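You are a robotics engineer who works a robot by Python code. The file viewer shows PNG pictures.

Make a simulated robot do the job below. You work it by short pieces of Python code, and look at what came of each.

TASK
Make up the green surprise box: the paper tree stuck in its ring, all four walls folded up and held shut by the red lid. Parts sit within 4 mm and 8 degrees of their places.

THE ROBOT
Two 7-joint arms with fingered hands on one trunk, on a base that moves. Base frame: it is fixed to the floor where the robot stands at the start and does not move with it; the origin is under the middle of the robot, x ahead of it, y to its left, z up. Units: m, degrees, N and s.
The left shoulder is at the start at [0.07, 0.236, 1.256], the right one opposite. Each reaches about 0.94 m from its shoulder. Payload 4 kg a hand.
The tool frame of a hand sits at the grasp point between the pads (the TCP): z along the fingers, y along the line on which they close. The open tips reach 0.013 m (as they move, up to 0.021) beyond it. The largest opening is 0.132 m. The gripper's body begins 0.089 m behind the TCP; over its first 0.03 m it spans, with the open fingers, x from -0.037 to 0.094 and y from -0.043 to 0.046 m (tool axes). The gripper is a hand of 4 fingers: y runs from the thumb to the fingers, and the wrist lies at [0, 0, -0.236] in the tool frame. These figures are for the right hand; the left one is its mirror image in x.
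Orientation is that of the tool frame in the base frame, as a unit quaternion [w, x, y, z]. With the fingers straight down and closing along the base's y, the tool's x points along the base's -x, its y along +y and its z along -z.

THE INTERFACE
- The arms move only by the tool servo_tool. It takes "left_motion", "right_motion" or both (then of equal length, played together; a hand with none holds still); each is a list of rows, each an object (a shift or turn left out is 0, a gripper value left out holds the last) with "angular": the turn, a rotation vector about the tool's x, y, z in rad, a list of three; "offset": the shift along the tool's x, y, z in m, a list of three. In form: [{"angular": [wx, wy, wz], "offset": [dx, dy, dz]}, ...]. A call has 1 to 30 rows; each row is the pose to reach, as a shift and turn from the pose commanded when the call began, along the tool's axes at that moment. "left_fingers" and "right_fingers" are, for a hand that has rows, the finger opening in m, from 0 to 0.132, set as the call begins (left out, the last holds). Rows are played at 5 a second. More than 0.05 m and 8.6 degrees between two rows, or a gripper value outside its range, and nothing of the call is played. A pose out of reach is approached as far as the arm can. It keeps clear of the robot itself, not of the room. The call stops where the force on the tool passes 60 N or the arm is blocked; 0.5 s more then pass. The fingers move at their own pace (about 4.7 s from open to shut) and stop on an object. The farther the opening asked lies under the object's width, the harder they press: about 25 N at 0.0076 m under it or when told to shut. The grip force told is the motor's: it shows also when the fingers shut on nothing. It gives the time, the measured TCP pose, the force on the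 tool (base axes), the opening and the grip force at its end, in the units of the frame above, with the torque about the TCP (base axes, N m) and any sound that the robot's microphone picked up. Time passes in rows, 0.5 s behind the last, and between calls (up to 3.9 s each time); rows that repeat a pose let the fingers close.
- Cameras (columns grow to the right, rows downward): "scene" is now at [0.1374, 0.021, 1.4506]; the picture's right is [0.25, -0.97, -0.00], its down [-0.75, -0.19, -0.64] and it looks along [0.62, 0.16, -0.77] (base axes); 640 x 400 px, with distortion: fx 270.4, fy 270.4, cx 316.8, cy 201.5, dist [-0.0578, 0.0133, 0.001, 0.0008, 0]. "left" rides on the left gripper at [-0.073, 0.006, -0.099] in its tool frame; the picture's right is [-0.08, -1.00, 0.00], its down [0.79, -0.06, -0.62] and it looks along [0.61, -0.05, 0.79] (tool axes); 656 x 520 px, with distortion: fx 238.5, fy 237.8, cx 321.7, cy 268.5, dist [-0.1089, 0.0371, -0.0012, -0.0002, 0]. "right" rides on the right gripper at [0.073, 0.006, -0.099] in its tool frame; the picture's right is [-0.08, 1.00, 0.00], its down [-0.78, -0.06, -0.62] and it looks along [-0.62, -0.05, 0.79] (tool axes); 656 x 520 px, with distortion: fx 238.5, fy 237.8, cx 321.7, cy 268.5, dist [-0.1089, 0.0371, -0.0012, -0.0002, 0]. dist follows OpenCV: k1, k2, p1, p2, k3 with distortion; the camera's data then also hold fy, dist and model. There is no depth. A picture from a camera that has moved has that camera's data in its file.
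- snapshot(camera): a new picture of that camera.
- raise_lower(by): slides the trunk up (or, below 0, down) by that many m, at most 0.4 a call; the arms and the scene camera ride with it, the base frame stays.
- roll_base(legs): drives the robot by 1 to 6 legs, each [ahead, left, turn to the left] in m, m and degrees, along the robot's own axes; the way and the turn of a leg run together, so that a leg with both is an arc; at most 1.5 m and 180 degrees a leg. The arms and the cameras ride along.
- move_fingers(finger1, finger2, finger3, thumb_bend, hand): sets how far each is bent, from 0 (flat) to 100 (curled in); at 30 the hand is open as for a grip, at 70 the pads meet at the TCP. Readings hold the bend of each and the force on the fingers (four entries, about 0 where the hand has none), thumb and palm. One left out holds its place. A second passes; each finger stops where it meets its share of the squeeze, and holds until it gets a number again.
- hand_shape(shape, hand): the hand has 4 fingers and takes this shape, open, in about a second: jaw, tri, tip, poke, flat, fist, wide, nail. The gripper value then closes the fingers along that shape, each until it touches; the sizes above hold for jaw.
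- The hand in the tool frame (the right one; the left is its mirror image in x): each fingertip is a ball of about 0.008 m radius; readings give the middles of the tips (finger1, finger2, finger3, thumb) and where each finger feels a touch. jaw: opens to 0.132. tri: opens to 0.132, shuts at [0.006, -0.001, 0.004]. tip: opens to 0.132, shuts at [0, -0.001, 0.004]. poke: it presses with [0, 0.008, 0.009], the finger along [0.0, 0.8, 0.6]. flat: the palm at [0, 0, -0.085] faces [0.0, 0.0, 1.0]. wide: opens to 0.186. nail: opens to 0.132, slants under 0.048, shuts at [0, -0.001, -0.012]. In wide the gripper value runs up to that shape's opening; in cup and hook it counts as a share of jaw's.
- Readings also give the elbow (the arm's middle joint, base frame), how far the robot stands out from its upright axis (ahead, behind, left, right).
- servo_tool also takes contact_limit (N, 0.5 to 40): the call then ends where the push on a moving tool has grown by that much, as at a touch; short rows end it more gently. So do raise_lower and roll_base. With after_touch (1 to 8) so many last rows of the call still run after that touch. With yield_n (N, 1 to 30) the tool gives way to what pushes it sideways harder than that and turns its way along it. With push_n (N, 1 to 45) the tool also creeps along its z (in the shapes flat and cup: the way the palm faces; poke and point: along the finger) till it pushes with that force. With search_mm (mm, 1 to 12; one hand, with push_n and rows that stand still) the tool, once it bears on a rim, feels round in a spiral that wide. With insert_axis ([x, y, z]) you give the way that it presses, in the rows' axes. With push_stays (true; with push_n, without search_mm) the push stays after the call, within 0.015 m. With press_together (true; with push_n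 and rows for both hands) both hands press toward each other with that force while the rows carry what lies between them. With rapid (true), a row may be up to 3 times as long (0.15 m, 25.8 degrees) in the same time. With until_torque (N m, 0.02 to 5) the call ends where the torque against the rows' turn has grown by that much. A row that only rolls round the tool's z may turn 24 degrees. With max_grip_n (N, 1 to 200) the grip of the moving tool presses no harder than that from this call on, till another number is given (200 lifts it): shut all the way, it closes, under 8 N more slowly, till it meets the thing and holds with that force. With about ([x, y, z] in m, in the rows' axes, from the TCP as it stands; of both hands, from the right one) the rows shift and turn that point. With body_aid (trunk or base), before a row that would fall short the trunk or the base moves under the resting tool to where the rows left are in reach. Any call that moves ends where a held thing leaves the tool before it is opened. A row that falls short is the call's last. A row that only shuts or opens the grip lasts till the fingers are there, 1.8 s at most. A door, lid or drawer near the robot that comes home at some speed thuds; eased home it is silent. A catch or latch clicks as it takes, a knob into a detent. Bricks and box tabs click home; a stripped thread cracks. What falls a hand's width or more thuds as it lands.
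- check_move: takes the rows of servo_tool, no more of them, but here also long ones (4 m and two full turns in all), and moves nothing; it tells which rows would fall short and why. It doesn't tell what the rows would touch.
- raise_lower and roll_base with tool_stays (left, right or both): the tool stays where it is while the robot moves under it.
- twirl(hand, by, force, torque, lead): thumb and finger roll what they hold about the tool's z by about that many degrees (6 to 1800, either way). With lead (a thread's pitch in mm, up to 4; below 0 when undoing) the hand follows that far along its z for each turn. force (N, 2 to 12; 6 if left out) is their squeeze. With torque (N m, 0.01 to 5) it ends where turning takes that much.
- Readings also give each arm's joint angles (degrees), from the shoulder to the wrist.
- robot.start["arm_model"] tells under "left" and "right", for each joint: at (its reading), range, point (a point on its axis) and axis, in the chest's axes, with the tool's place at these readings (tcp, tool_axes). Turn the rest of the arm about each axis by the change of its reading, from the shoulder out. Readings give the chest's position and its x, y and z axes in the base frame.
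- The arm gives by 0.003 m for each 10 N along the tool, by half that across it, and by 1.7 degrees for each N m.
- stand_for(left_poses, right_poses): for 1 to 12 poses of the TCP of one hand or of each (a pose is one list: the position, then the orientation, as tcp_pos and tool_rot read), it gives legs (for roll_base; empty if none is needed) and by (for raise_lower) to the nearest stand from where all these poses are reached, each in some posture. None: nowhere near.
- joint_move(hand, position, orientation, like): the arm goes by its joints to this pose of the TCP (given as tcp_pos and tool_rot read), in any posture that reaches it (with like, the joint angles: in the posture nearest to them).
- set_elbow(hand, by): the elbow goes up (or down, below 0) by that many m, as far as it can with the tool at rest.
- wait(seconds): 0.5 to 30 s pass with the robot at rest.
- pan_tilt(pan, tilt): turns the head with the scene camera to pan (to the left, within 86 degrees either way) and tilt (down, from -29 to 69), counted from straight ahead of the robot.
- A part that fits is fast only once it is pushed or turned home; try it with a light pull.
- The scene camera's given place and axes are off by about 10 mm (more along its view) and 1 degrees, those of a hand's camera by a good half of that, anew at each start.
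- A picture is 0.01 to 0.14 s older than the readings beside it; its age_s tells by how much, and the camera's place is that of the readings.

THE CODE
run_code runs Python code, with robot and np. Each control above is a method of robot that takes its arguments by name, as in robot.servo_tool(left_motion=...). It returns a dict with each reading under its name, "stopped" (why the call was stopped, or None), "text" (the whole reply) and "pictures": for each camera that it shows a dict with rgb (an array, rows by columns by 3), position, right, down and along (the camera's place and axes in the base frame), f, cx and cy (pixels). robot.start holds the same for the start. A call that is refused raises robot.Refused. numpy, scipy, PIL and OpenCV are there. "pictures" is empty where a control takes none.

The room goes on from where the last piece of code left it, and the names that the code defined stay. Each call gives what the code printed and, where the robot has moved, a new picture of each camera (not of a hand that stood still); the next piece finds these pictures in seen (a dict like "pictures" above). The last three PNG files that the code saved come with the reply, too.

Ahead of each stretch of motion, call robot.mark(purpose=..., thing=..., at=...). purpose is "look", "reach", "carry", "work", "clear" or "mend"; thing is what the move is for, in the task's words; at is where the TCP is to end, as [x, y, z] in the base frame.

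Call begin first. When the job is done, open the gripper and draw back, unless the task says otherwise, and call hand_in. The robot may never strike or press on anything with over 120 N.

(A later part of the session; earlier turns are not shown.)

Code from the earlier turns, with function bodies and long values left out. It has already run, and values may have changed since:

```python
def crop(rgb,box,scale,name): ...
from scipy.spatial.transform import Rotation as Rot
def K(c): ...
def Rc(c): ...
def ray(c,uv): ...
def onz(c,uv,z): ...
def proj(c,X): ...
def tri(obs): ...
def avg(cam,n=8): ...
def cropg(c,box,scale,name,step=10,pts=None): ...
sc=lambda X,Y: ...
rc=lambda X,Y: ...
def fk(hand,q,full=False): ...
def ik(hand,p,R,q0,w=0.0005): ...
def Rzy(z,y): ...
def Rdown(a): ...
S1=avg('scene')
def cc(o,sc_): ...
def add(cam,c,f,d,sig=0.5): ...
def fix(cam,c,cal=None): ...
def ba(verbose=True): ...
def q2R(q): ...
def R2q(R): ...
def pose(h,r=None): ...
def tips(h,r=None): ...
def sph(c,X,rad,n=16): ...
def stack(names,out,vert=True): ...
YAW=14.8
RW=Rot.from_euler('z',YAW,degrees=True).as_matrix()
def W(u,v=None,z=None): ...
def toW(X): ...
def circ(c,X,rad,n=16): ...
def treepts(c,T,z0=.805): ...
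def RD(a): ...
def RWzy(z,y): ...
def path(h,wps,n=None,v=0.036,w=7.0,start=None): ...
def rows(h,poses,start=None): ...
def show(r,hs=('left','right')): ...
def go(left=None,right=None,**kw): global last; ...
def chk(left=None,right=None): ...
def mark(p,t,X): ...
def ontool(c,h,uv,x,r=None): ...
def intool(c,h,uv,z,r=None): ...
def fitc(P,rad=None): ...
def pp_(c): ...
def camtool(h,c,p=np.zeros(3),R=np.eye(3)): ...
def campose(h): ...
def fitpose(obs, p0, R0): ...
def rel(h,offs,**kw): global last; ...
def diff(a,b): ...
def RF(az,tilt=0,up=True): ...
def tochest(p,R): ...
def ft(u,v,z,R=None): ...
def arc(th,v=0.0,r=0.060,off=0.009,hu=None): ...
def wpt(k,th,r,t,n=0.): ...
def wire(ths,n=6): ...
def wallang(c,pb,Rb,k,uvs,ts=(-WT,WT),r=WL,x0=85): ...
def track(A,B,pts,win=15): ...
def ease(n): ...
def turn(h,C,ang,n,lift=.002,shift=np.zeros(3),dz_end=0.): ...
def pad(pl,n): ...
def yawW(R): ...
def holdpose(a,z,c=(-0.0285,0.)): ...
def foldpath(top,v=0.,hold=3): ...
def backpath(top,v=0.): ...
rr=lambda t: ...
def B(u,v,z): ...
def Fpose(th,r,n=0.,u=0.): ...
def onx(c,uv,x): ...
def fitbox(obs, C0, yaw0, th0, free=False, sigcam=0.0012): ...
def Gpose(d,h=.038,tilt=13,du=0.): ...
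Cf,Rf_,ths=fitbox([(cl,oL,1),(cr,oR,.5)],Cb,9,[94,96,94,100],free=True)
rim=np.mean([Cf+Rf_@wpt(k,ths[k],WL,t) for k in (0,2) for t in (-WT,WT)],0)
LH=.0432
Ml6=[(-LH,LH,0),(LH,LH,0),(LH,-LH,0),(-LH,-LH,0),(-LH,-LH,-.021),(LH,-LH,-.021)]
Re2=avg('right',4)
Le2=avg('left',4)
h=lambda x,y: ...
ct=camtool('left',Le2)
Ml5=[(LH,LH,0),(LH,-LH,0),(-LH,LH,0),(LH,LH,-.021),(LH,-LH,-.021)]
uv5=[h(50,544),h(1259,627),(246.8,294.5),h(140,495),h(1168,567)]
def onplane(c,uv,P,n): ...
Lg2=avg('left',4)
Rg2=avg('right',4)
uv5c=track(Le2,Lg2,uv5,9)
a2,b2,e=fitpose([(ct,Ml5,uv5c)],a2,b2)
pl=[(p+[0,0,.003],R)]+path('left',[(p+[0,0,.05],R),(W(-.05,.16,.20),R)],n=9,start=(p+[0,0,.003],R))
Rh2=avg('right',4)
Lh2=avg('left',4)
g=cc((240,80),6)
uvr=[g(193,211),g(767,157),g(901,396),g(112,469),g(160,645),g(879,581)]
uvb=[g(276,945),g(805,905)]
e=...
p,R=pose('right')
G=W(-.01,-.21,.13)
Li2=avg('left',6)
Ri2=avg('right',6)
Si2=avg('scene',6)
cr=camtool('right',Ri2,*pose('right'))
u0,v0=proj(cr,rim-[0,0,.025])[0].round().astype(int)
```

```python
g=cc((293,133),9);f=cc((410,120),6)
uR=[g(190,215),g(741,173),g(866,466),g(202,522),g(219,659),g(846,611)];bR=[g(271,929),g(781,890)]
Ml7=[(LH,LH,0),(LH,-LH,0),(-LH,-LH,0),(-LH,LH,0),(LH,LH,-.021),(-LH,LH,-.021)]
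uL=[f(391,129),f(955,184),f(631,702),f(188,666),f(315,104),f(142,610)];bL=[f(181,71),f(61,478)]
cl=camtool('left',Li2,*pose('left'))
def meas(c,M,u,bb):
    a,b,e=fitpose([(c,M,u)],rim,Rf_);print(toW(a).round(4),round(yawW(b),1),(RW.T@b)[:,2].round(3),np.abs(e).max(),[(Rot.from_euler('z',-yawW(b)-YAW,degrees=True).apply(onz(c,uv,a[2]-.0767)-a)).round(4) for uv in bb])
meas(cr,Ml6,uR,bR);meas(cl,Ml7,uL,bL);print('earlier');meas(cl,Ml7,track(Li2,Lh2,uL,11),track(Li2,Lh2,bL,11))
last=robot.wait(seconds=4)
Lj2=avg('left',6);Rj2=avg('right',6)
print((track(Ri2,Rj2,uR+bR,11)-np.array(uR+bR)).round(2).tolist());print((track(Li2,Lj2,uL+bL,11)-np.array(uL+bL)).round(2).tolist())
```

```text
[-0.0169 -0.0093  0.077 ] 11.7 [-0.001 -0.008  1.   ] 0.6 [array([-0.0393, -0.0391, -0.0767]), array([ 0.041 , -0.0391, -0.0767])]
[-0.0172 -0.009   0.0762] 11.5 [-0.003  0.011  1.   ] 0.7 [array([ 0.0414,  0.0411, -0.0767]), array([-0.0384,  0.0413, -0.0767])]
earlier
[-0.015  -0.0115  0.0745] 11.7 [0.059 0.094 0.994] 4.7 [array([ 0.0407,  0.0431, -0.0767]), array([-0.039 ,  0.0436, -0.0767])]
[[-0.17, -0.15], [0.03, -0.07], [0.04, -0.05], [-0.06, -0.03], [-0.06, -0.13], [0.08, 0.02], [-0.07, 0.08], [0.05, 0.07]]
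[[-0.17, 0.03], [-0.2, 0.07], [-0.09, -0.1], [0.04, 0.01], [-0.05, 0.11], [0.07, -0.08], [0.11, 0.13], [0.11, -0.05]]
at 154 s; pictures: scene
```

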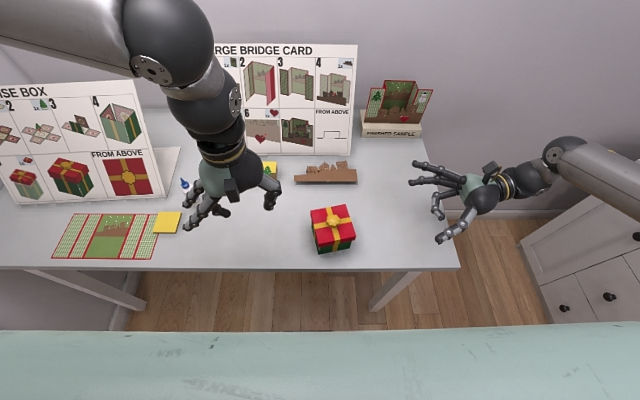

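Request:
hand_in()

```text
Handed in.
```

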